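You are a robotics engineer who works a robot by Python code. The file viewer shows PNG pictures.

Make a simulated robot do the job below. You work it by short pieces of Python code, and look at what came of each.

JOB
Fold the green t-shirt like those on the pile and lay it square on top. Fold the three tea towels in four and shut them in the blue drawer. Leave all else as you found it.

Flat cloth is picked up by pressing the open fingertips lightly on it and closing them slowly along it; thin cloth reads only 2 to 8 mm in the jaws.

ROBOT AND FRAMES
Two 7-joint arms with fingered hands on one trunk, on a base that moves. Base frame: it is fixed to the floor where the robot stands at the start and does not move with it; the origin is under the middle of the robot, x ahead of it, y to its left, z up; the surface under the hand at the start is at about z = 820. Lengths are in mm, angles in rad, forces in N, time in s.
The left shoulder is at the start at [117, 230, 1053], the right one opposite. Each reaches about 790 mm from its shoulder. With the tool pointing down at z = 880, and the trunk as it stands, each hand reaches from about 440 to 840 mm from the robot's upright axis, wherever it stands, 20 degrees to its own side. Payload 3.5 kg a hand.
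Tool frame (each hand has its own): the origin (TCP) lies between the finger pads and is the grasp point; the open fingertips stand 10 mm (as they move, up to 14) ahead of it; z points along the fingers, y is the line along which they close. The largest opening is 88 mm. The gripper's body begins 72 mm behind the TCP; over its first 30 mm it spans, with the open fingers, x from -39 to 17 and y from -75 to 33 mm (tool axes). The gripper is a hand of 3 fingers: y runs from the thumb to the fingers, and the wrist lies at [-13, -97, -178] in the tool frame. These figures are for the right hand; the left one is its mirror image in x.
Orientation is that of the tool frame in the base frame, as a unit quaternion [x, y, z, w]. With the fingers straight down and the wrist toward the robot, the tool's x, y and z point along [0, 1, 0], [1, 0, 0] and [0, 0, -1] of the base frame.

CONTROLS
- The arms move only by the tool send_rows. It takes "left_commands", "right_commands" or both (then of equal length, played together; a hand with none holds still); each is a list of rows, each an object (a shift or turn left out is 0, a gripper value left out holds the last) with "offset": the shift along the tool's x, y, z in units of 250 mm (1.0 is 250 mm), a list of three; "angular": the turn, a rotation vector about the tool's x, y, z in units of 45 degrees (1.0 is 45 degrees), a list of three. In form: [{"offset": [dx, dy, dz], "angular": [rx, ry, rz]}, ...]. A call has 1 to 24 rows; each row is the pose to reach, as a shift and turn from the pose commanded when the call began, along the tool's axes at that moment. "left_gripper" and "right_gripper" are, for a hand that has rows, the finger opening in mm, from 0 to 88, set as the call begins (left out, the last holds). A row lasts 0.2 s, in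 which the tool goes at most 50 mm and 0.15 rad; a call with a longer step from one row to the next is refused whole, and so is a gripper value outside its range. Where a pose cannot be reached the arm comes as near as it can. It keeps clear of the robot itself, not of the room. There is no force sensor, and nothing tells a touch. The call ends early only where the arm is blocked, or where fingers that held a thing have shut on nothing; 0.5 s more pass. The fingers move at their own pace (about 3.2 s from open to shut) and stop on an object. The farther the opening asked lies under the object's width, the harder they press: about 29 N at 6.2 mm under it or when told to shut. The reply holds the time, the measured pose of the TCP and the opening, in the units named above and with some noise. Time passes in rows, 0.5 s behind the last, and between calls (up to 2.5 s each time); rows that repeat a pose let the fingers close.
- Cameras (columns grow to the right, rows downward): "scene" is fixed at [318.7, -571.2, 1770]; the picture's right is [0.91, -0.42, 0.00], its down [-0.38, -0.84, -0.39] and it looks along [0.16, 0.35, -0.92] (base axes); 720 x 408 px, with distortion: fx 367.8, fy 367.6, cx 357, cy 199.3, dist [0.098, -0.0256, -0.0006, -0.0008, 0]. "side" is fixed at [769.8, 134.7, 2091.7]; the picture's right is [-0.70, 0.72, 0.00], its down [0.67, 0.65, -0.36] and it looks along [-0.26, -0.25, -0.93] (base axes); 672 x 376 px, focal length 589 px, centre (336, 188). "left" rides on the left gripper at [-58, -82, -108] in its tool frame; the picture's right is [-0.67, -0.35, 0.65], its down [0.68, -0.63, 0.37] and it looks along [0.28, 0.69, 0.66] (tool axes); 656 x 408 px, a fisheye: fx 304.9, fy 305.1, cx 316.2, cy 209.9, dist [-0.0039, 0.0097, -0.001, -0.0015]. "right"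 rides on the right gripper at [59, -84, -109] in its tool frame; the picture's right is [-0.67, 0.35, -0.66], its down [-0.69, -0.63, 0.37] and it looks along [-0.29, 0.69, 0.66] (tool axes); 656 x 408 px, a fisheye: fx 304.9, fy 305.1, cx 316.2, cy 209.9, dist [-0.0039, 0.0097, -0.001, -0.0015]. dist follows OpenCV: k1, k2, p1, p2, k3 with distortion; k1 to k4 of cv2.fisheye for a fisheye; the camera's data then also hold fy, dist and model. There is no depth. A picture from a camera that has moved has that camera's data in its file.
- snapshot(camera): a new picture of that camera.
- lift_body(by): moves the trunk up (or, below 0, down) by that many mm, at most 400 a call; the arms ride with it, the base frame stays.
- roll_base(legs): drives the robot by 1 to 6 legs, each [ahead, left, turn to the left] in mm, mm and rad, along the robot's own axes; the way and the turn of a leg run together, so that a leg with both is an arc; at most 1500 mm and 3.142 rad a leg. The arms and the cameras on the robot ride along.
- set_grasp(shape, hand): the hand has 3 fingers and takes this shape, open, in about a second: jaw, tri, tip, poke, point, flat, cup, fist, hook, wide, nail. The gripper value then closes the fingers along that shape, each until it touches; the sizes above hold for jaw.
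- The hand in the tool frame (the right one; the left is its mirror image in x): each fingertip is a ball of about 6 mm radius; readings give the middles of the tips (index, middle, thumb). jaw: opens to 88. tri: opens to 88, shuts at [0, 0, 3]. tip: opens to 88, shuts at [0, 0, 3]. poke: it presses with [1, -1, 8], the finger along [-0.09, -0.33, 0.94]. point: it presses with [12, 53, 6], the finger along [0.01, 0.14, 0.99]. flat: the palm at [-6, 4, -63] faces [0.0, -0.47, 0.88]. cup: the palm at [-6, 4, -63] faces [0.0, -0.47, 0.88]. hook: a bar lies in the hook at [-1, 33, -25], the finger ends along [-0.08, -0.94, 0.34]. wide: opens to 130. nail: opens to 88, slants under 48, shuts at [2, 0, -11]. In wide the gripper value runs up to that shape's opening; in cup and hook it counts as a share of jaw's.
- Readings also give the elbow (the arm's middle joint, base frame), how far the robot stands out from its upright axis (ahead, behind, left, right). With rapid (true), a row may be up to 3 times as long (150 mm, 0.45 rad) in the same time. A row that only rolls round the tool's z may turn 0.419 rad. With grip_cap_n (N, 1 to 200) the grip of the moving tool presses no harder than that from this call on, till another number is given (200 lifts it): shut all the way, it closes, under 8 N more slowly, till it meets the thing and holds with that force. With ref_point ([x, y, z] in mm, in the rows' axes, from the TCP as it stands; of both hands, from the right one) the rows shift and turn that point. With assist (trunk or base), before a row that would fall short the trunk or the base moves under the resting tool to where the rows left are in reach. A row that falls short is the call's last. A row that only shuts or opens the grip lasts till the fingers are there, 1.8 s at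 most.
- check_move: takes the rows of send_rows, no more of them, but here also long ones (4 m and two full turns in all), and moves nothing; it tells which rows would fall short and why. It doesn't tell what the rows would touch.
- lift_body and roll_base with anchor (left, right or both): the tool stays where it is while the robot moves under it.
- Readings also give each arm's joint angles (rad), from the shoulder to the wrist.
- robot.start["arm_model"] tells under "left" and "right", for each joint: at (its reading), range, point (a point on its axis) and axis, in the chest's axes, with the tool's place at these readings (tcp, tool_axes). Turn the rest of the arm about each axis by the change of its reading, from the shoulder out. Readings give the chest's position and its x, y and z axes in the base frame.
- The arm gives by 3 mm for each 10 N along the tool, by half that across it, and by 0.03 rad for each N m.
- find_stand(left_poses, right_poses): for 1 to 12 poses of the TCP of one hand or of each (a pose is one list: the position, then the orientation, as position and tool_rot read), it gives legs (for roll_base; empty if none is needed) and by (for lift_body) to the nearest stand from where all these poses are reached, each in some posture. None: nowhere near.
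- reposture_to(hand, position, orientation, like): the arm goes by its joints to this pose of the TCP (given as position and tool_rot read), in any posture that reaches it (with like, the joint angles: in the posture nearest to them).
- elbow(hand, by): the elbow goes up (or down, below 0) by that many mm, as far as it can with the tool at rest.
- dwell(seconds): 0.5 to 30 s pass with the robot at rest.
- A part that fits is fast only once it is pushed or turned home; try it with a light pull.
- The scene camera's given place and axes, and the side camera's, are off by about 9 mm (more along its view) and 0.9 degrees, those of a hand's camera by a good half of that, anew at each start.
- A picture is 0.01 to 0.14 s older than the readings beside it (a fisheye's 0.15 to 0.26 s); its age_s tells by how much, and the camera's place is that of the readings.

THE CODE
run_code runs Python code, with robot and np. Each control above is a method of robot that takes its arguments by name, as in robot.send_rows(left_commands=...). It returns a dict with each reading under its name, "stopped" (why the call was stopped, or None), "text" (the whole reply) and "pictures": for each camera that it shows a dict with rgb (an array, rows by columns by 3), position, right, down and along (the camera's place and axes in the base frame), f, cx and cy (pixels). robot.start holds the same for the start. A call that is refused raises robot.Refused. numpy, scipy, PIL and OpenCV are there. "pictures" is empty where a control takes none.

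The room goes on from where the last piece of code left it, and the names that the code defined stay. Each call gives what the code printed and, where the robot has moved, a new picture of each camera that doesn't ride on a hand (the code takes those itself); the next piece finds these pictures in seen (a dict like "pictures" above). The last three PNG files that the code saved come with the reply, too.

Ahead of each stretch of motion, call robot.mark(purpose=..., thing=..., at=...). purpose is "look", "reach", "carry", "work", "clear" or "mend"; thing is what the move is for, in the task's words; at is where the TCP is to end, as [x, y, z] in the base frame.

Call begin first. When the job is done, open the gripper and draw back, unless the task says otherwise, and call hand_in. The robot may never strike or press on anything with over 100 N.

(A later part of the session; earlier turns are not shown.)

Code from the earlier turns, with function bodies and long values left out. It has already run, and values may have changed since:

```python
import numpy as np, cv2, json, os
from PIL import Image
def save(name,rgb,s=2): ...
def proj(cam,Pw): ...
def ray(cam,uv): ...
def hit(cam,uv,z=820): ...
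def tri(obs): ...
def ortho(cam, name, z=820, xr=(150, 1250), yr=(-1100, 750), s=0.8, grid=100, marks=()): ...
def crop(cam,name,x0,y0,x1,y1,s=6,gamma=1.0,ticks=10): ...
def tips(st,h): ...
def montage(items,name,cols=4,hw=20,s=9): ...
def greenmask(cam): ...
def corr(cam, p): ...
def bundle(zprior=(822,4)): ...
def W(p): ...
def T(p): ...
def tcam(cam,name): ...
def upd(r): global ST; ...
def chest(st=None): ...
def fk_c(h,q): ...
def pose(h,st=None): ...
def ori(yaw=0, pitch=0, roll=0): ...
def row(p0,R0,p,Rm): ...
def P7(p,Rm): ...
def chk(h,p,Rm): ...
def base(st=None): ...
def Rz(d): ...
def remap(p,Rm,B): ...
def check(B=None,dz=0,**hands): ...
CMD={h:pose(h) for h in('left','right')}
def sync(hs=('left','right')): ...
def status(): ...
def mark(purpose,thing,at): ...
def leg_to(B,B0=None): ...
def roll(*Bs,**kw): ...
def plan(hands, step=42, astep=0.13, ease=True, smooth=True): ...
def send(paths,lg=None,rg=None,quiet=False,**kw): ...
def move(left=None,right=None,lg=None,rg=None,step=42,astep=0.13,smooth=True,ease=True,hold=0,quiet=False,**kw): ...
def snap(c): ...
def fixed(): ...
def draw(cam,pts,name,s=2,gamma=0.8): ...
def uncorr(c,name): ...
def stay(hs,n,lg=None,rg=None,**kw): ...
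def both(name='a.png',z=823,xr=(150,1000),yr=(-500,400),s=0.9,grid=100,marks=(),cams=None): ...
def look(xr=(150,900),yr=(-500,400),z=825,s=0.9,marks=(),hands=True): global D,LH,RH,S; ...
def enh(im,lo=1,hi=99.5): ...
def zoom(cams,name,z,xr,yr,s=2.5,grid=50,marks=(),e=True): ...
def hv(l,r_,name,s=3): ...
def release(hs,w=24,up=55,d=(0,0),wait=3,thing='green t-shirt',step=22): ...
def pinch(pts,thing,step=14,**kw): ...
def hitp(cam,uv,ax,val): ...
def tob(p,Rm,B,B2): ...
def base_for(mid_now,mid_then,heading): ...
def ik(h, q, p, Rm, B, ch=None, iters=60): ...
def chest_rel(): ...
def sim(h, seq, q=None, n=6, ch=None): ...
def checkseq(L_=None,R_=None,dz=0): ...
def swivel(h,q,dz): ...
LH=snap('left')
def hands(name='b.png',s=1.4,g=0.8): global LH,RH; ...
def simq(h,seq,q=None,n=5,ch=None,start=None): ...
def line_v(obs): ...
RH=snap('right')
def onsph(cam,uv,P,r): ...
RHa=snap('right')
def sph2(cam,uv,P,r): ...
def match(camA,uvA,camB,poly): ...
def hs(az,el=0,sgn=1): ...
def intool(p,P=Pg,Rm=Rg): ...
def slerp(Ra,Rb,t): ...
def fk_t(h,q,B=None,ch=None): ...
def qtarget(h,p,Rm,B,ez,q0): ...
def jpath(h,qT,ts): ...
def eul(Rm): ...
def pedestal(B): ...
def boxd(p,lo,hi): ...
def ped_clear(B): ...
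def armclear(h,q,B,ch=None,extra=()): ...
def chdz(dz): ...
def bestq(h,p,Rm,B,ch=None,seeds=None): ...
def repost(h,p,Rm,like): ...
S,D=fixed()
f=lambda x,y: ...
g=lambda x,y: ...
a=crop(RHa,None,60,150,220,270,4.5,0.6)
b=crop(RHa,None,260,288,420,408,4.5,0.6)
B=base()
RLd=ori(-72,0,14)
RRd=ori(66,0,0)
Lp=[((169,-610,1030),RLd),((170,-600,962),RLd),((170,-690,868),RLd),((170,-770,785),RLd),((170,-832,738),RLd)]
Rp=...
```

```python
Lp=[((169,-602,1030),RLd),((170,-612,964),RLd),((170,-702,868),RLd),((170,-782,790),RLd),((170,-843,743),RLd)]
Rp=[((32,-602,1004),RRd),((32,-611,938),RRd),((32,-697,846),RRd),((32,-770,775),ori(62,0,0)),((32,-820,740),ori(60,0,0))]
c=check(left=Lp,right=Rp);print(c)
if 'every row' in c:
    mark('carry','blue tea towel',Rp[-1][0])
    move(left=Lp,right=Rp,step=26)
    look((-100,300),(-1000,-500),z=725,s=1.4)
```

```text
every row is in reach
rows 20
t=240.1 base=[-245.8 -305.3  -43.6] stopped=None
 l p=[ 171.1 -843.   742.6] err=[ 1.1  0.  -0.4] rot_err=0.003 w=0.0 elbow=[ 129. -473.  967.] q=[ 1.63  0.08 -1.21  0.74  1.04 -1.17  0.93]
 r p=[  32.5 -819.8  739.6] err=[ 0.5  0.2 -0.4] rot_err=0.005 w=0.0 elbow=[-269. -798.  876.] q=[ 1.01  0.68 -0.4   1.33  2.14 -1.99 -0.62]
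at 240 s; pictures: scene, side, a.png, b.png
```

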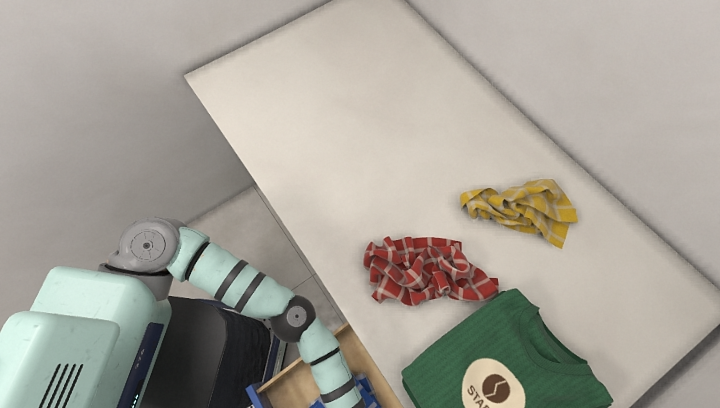

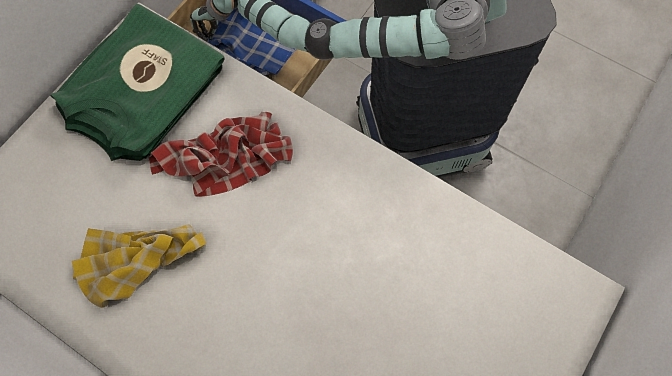

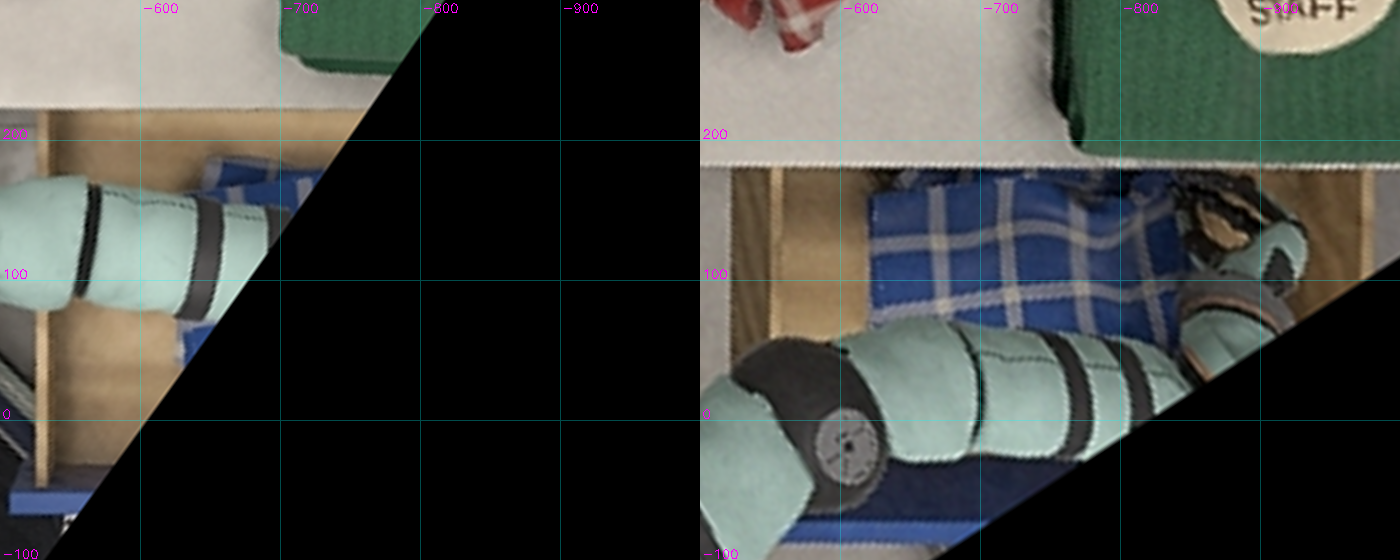

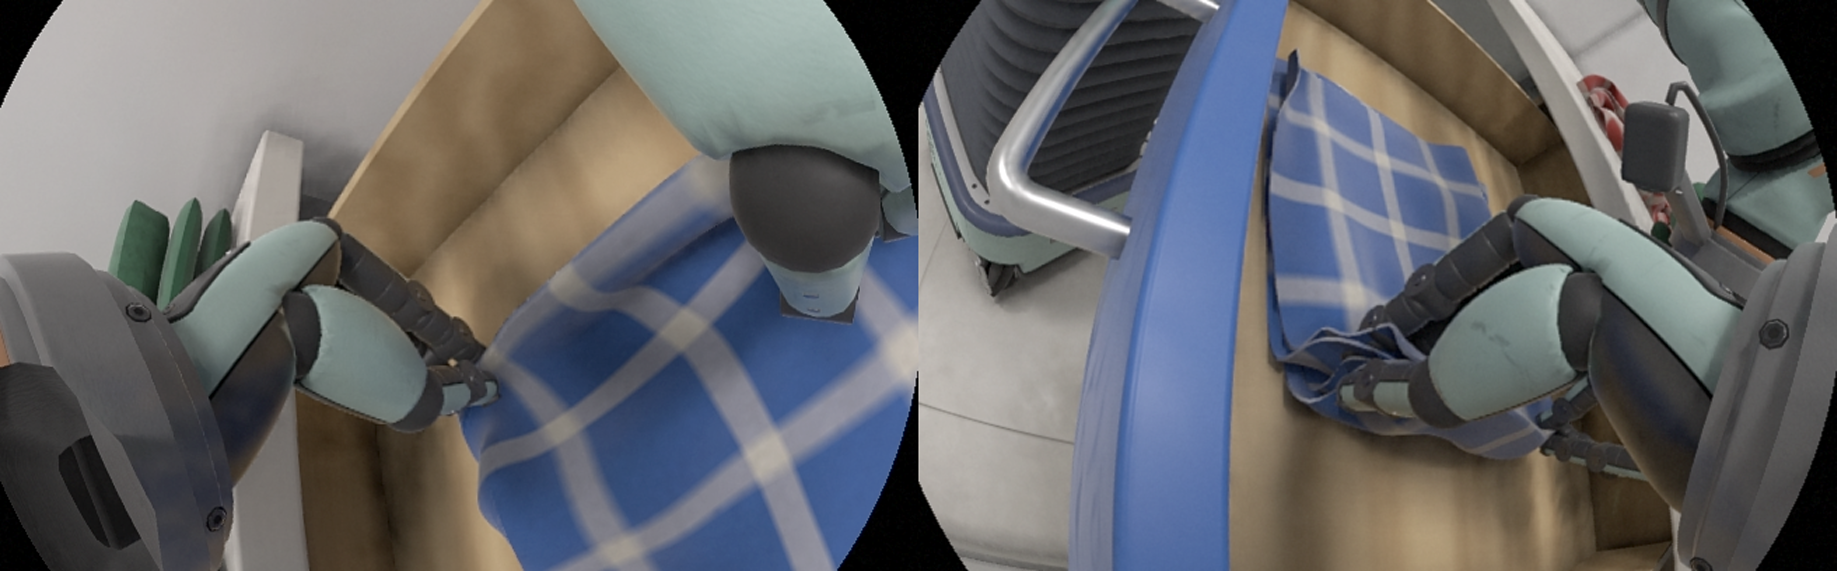

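```python
zoom([RH,D],'a.png',726,(-40,240),(-900,-560),s=2.2,e=False)
crop(RH,'c.png',220,20,460,340,3.2,0.7);
```

```text
at 240 s; pictures: a.png, c.png
```

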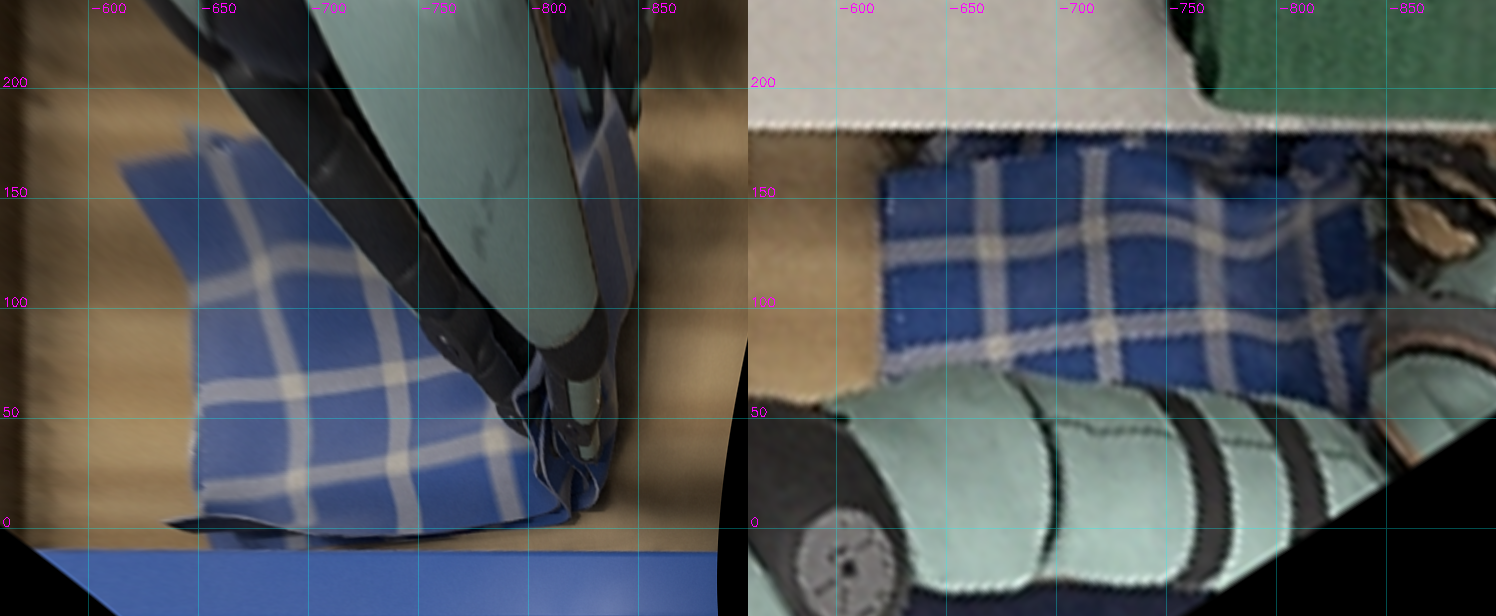

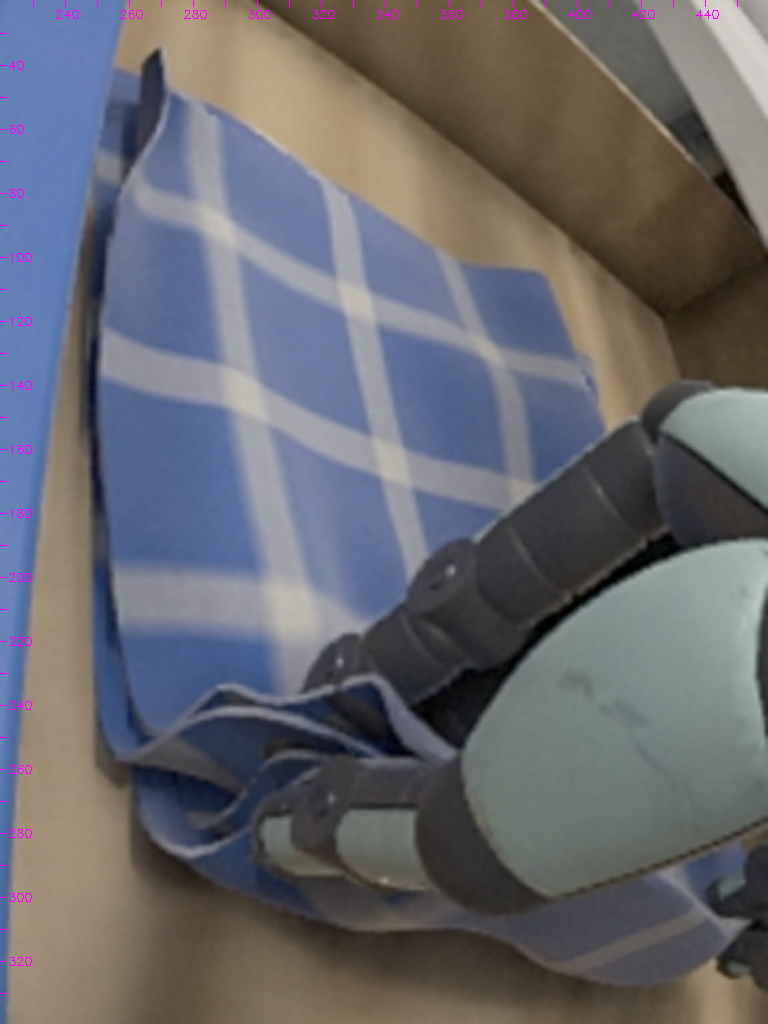

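```python
def o2p(x,y,u1,v1,s,x0=0): return np.array([u1-y/s,v1-(x-x0)/s])
def cross(camA,pa,camB,pb,z):
    p,e=tri([(camA,tuple(proj(camA,np.array([*pa,z])))),(camB,tuple(proj(camB,np.array([*pb,z]))))]);return p.round(0),round(e[0],1)
for ra,da in [((263,272),(990,245)),((293,388),(997,350)),((396,373),(1105,329)),((118,163),(880,178)),((197,396),(884,365))]:
    print(cross(RH,o2p(*ra,240,-560,2.2),D,o2p(*da,240,-560,2.2,748),726))
crop(S,'a.png',290,350,410,408,9,0.7);
```

```text
(array([ 125., -672.,  721.]), 1.1)
(array([  75., -678.,  715.]), 0.4)
(array([  84., -728.,  714.]), 0.6)
(array([ 161., -619.,  729.]), 0.3)
(array([  70., -628.,  715.]), 1.9)
at 240 s; pictures: a.png
```

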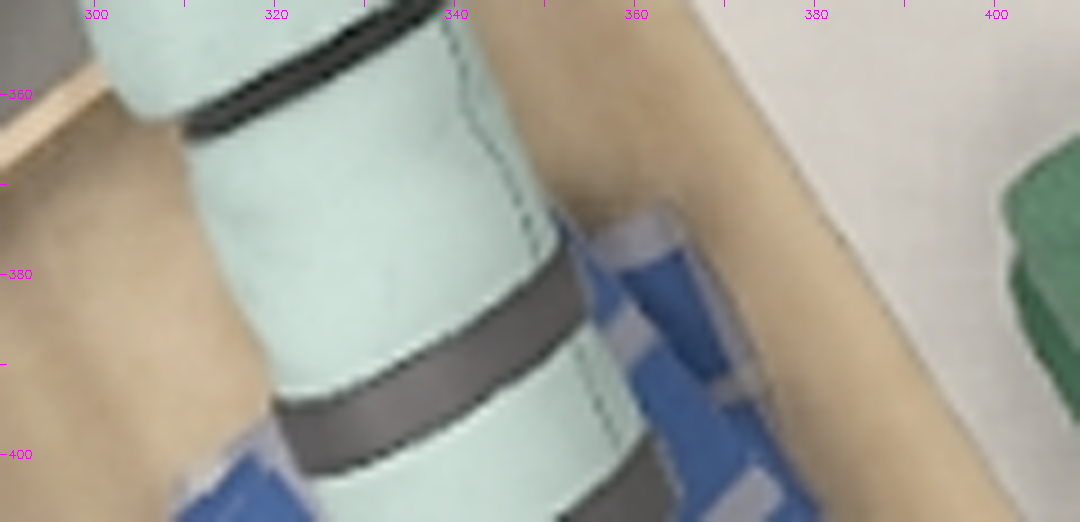

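```python
RLe=CMD['left'][1];RRe=CMD['right'][1]
Lp=[((170,-853,727),RLe)];Rp=[((32,-833,728),RRe)]
Lq=[(np.array([170,-853,727.+i]),RLe) for i in (0,1,2)]+[(np.array(p,float),RLe) for p in [(169,-859,733),(168,-865,743),(166,-868,762),(162,-862,795),(158,-850,830)]]
Rq=[(np.array([32,-833,728.+i]),RRe) for i in (0,1,2)]+[(np.array(p,float),ori(*e)) for p,e in [((33,-846,732),(59,-2,0)),((34,-861,738),(57,-5,0)),((35,-875,755),(55,-8,0)),((36,-878,790),(53,-10,0)),((38,-868,828),(51,-10,0))]]
sim('left',[(B,p,R) for p,R in Lp+Lq[-4:]]);sim('right',[(B,p,R) for p,R in Rp+Rq[-4:]])
c=check(left=Lp+Lq,right=Rp+Rq);print(c)
if 'every row' in c:
    move(left=Lp,right=Rp,step=10,quiet=True)
    mark('clear','blue tea towel',Rq[-1][0])
    send({'left':Lq,'right':Rq},lg=26,rg=28)
    look((-100,300),(-1000,-500),z=716,s=1.4)
```

```text
l [ 170 -853  727] e=0 elbow [ 105. -484.  963.] v -484..-475 zmin 963 wrist [ 110. -766.  906.] [ 1.64 -0.01 -1.22  0.56  1.04 -1.07  0.83]
l [ 168. -865.  743.] e=0 elbow [  77. -498.  978.] v -498..-486 zmin 966 wrist [ 108. -778.  922.] [ 1.7  -0.1  -1.18  0.37  1.09 -1.02  0.72]
l [ 166. -868.  762.] e=0 elbow [  82. -498.  986.] v -498..-498 zmin 979 wrist [ 106. -781.  941.] [ 1.73 -0.08 -1.16  0.41  1.11 -1.08  0.74]
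l [ 162. -862.  795.] e=0 elbow [ 114. -489.  995.] v -496..-489 zmin 987 wrist [ 102. -775.  974.] [ 1.74  0.03 -1.15  0.65  1.13 -1.24  0.87]
l [ 158. -850.  830.] e=0 elbow [ 139. -479. 1007.] v -487..-479 zmin 997 wrist [  98. -763. 1009.] [ 1.75  0.13 -1.12  0.85  1.18 -1.39  0.97]
r [  32 -833  728] e=0 elbow [-264. -798.  877.] v -800..-798 zmin 877 wrist [  -8. -926.  909.] [ 1.02  0.66 -0.39  1.23  2.13 -2.   -0.69]
r [  34. -861.  738.] e=0 elbow [-255. -805.  892.] v -805..-799 zmin 879 wrist [  -2. -938.  927.] [ 1.08  0.68 -0.41  1.18  2.08 -2.01 -0.66]
r [  35. -875.  755.] e=0 elbow [-250. -811.  906.] v -811..-806 zmin 895 wrist [   2. -943.  948.] [ 1.13  0.7  -0.43  1.17  2.07 -2.03 -0.61]
r [  36. -878.  790.] e=0 elbow [-250. -820.  925.] v -820..-813 zmin 909 wrist [   4. -939.  986.] [ 1.18  0.75 -0.46  1.21  2.12 -2.07 -0.49]
r [  38. -868.  828.] e=0 elbow [-253. -828.  943.] v -828..-822 zmin 928 wrist [   4. -928. 1024.] [ 1.23  0.8  -0.48  1.29  2.2  -2.1  -0.35]
left hand would fall short: row 7 (row 7: the arm would meet the robot's body; short by 10.0 mm and 0.0 rad; another posture of the arm reaches the last pose
at 240 s; pictures: scene, side
```

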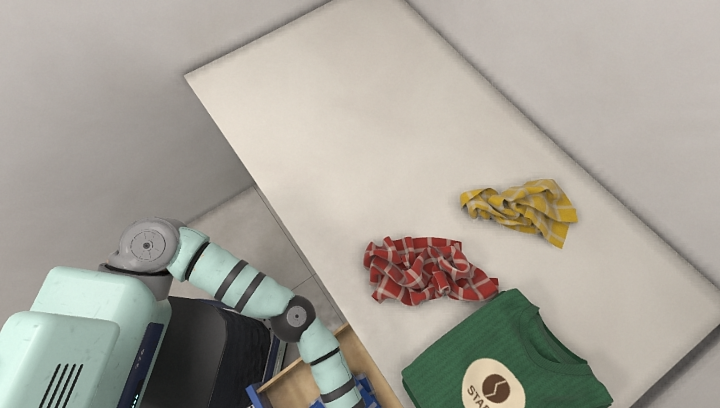

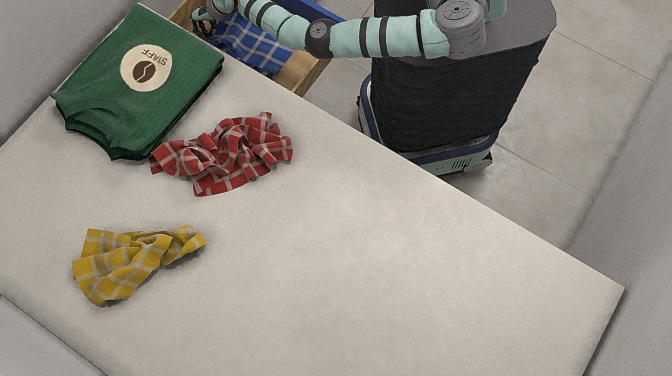

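```python
Lp=[((170,-851,727),RLe)]
Lq=[(np.array([170,-851,727.+i]),RLe) for i in (0,1,2)]+[(np.array(p,float),RLe) for p in [(170,-853,734),(171,-855,746),(172,-853,768),(173,-845,800),(174,-830,835)]]
Rq=[(np.array([32,-833,728.+i]),RRe) for i in (0,1,2)]+[(np.array(p,float),ori(*e)) for p,e in [((32,-846,732),(60,-2,0)),((31,-861,738),(59,-4,0)),((30,-875,755),(58,-6,0)),((28,-878,790),(57,-8,0)),((26,-868,828),(56,-8,0))]]
c=check(left=Lp+Lq,right=Rp+Rq);print(c)
if 'every row' in c:
    move(left=Lp,right=Rp,step=10,quiet=True)
    mark('clear','blue tea towel',Rq[-1][0])
    send({'left':Lq,'right':Rq},lg=26,rg=28)
    look((-100,300),(-1000,-500),z=716,s=1.4)
```

```text
every row is in reach
rows 8
t=244.5 base=[-245.8 -305.3  -43.5] stopped=None
 l p=[ 174.9 -829.8  834.8] err=[ 0.9  0.2 -0.2] rot_err=0.004 w=28.3 elbow=[ 166. -460. 1007.] q=[ 1.72  0.23 -1.13  1.    1.2  -1.43  1.02]
 r p=[  26.5 -867.2  828.5] err=[0.5 0.8 0.5] rot_err=0.006 w=27.6 elbow=[-261. -828.  940.] q=[ 1.2   0.81 -0.46  1.32  2.27 -2.14 -0.4 ]
at 244 s; pictures: scene, side, a.png, b.png
```

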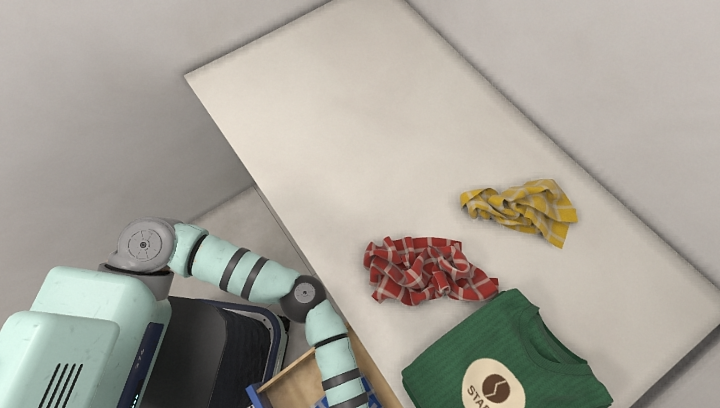

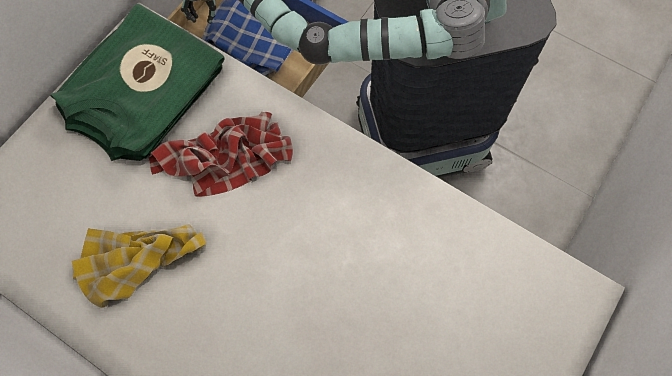

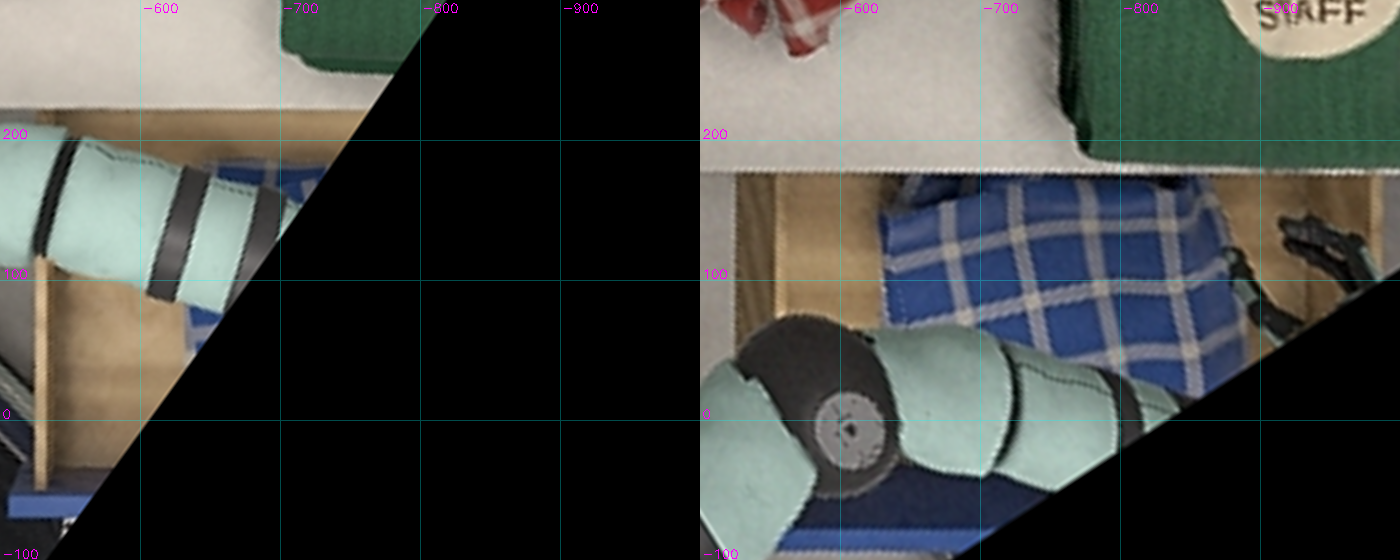

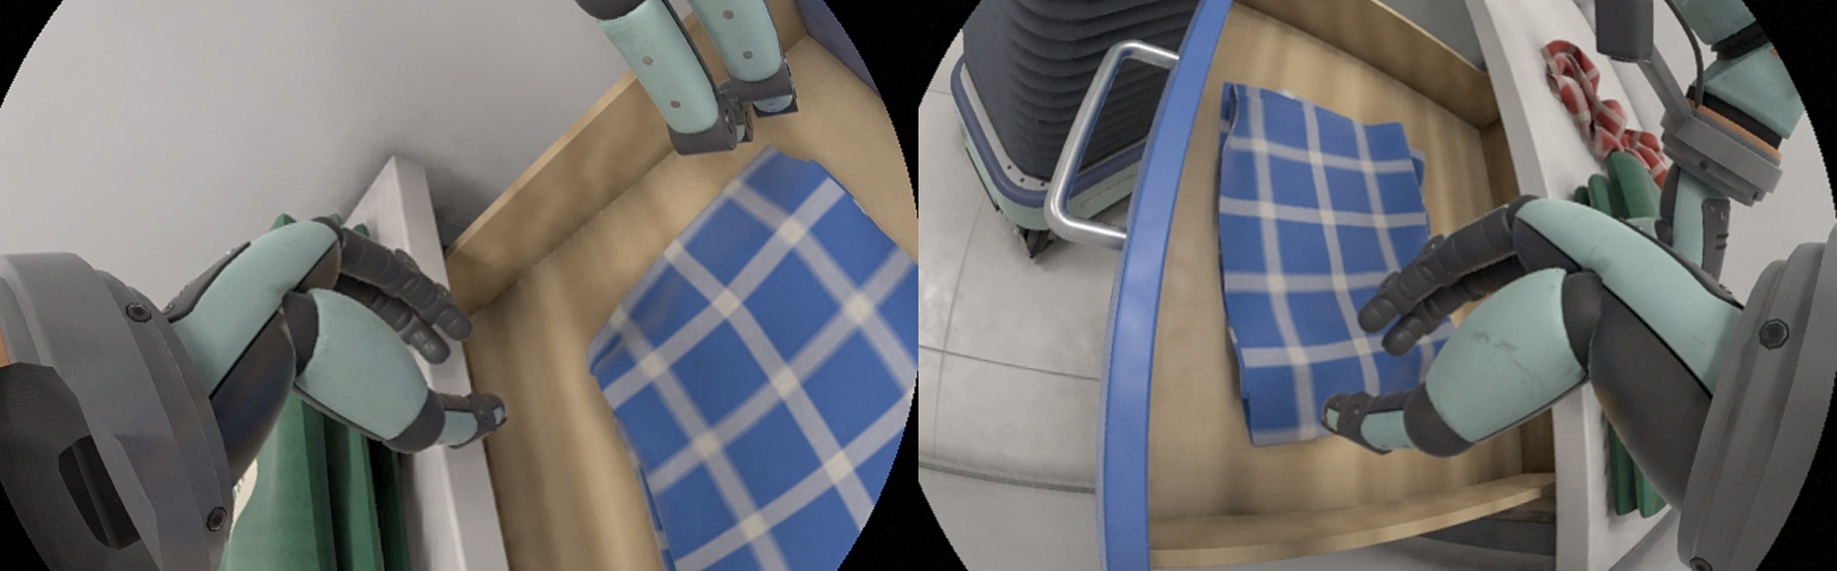

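```python
hands()
zoom([RH,LH],'a.png',715,(-40,240),(-920,-580),s=2.2,e=False)
crop(RH,'c.png',195,40,395,200,6,0.7);
```

```text
at 244 s; pictures: b.png, a.png, c.png
```

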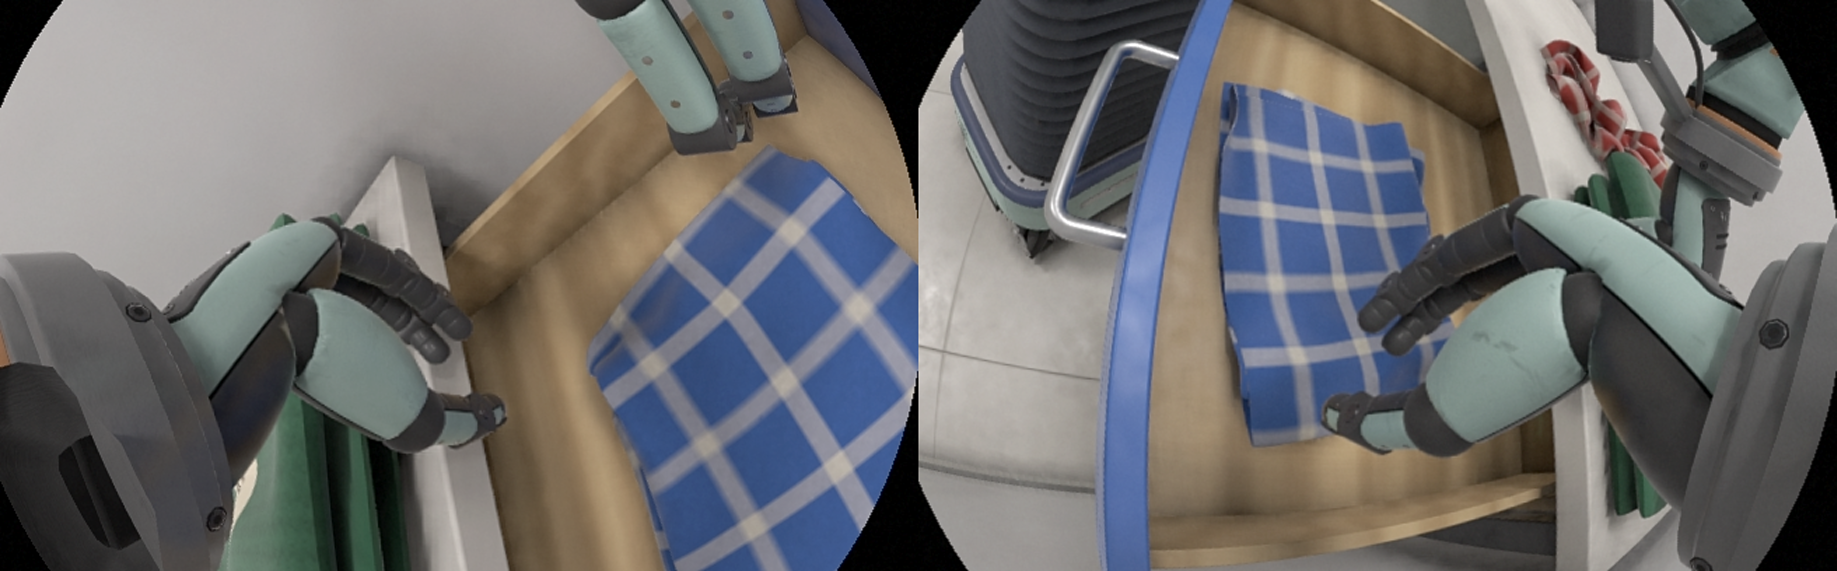

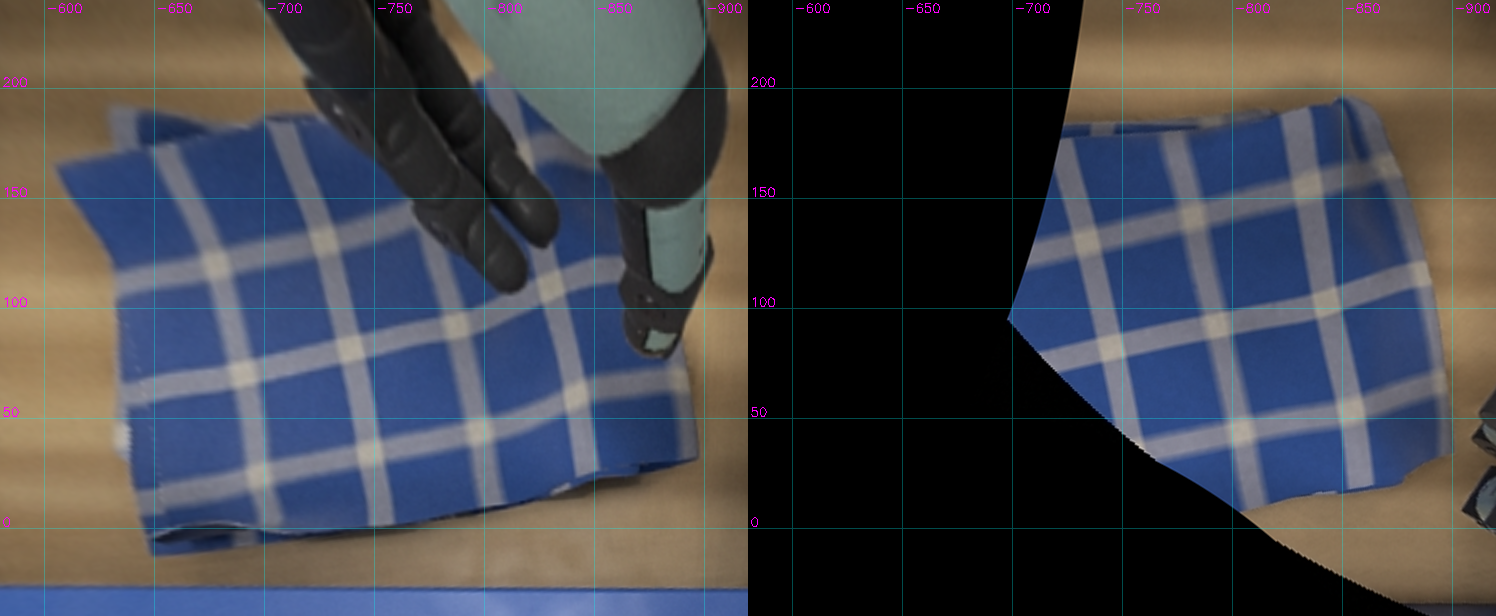

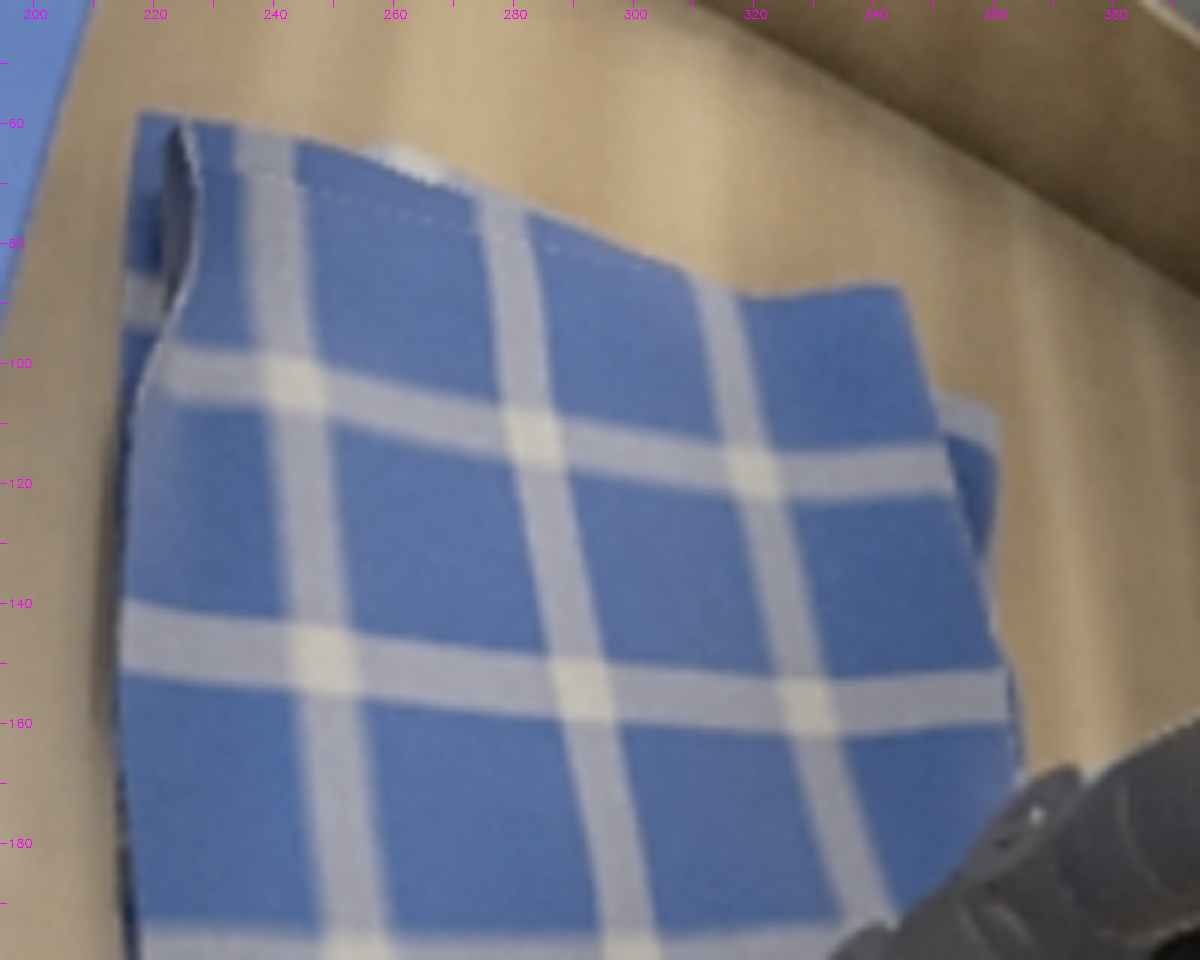

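```python
S,D=fixed()
a=crop(D,None,240,35,300,85,12,0.6);b=crop(S,None,330,355,390,405,12,0.7)
Image.fromarray(np.hstack([a,b])).save('a.png')
print(proj(D,np.array([150,-628,729.])),proj(S,np.array([187,-650,720.])))
```

```text
[275.54347694  69.24175917] [363.75853402 372.6486426 ]
at 244 s; pictures: a.png
```

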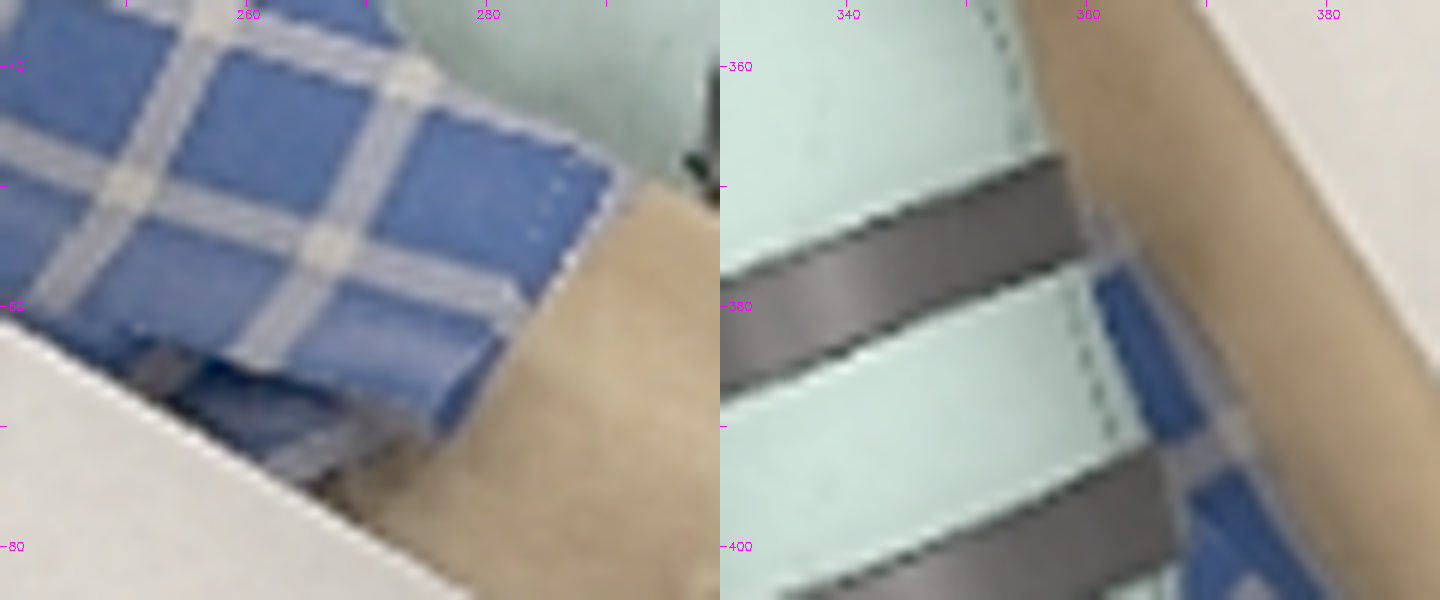

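```python
print('top corner',tri([(RH,(344,87.5)),(D,(275.5,69))]))
print('top edge stripe',tri([(RH,(352,117)),(D,(260.5,64.5))]))
print('cross',tri([(RH,(319.5,118)),(D,(267,55))]),tri([(RH,(283,112)),(D,(273.5,41.5))]),tri([(RH,(329,157)),(D,(250.5,50.5))]))
print('bottom corner',tri([(RH,(360,108)),(S,(361,372))]))
print('end stripe',tri([(RH,(314,86)),(D,(282.5,60))]))
```

```text
top corner (array([ 148.93867495, -626.75162774,  730.70078108]), [1.6366127941142423, 1.6366127941143824])
top edge stripe (array([ 159.0524943 , -669.2495626 ,  729.34515856]), [1.559962869165956, 1.5599628691661922])
cross (array([ 118.98643638, -679.22799545,  715.36947831]), [0.9601380351501, 0.9601380351502462]) (array([  71.80865599, -690.1439123 ,  713.24752348]), [1.9375981287632063, 1.9375981287632766]) (array([ 131.53027261, -726.66544342,  713.78089398]), [0.5825162447159273, 0.5825162447159437])
bottom corner (array([ 180.62244804, -643.0645362 ,  725.32165093]), [2.345112928228983, 2.345112928228835])
end stripe (array([ 110.25571103, -633.88655093,  717.46665266]), [0.48924717412623203, 0.48924717412640917])
at 244 s; pictures: none, as the robot has not moved
```

```python
zoom([S,D],'a.png',828,(280,620),(-730,-390),s=2.4,e=False)
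zoom([S,D],'c.png',828,(600,920),(-740,-410),s=2.4,e=False)
```

```text
at 244 s; pictures: a.png, c.png
```

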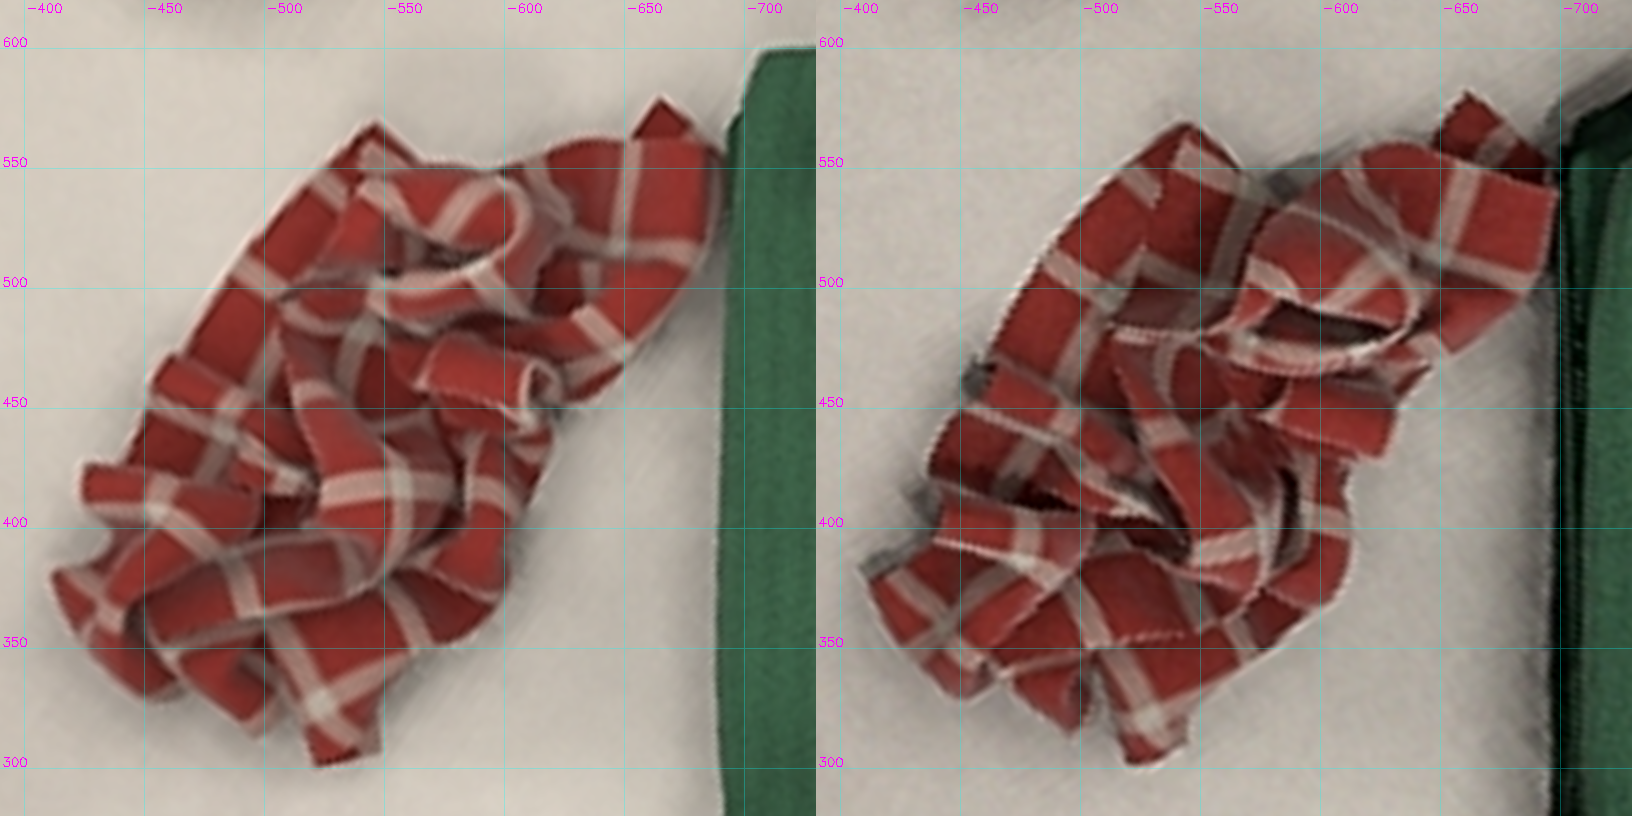

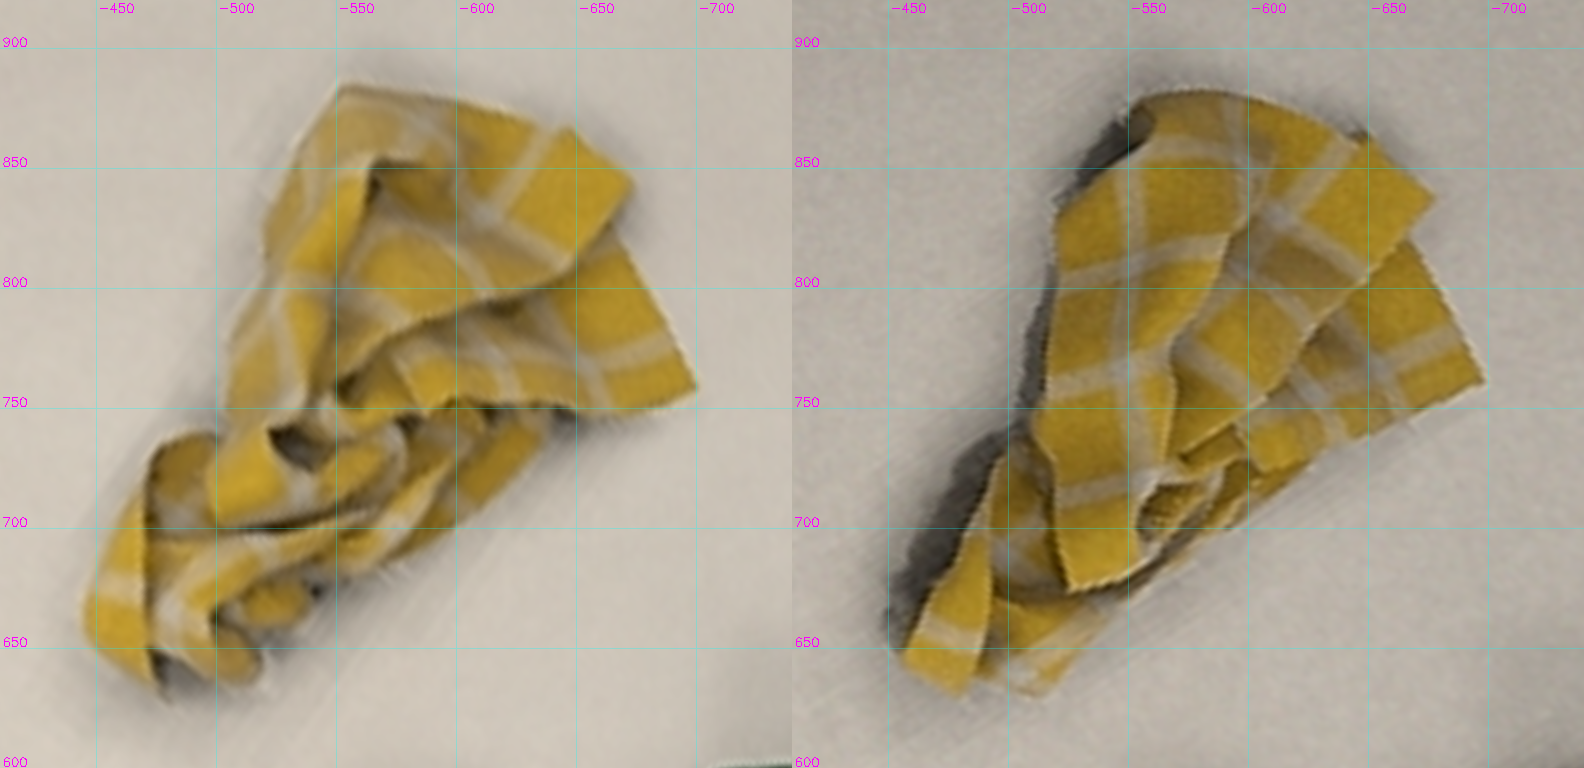

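```python
B=base()
RRm=ori(10,15,0);pm=np.array([151,-639,725.5])
Lp=[((185,-800,935),ori(-72,0,12)),((270,-690,1005),ori(-66,0,6)),((390,-530,1020),ori(-60,0,0))]
Rp=[((35,-850,835),ori(50,-4,0)),((90,-740,825),ori(28,8,0)),(pm+[-4,0,38],RRm)]
sim('left',[(B,p,R) for p,R in Lp]);sim('right',[(B,p,R) for p,R in Rp]+[(B,pm,RRm),(B,pm+[34,-8,4],RRm)])
c=check(left=Lp+[Lp[-1]]*2,right=Rp+[(pm,RRm),(pm+[34,-8,4],RRm)]);print(c)
if 'every row' in c:
    mark('mend','blue tea towel',pm)
    move(left=Lp,right=Rp,lg=30,rg=24)
    S,D=fixed();hands()
    crop(RH,'a.png',200,150,420,400,4,0.7)
```

```text
l [ 185 -800  935] e=0 elbow [ 200. -439. 1052.] v -457..-439 zmin 1013 wrist [ 130. -711. 1115.] [ 1.82  0.4  -1.02  1.2   1.42 -1.66  1.08]
l [ 270 -690 1005] e=0 elbow [ 272. -338. 1077.] v -423..-338 zmin 1056 wrist [ 224. -600. 1186.] [ 1.76  0.81 -0.89  1.51  1.7  -1.81  1.16]
l [ 390 -530 1020] e=0 elbow [ 297. -184. 1073.] v -311..-184 zmin 1072 wrist [ 351. -435. 1201.] [ 1.5   1.29 -0.65  1.62  1.93 -1.72  0.91]
r [  35 -850  835] e=0 elbow [-268. -828.  932.] v -829..-828 zmin 932 wrist [ -13. -925. 1023.] [ 1.17  0.81 -0.41  1.37  2.24 -2.05 -0.33]
r [  90 -740  825] e=0 elbow [-274. -794.  867.] v -824..-794 zmin 867 wrist [ -15. -809.  990.] [ 0.97  0.66 -0.38  1.79  1.76 -1.62  0.08]
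r [ 147. -639.  764.] e=0 elbow [-252. -708.  791.] v -783..-708 zmin 791 wrist [   7. -675.  912.] [ 0.79  0.34 -0.54  1.91  1.01 -1.39  0.41]
r [ 151. -639.  726.] e=0 elbow [-260. -697.  782.] v -706..-697 zmin 782 wrist [  11. -675.  874.] [ 0.74  0.32 -0.56  1.83  0.94 -1.27  0.31]
r [ 185. -647.  730.] e=0 elbow [-229. -699.  794.] v -699..-697 zmin 784 wrist [  45. -683.  878.] [ 0.84  0.28 -0.56  1.69  0.95 -1.23  0.27]
every row is in reach
rows 13
t=248.1 base=[-245.8 -305.3  -43.5] stopped=None
 l p=[ 390.6 -529.3 1020.1] err=[0.6 0.7 0.1] rot_err=0.005 w=31.3 elbow=[ 296. -183. 1075.] q=[ 1.52  1.29 -0.67  1.62  1.92 -1.71  0.91]
 r p=[ 148.  -638.6  763.4] err=[ 1.   0.4 -0.1] rot_err=0.007 w=25.1 elbow=[-248. -705.  792.] q=[ 0.8   0.33 -0.54  1.9   1.01 -1.4   0.41]
at 248 s; pictures: scene, side, b.png, a.png
```

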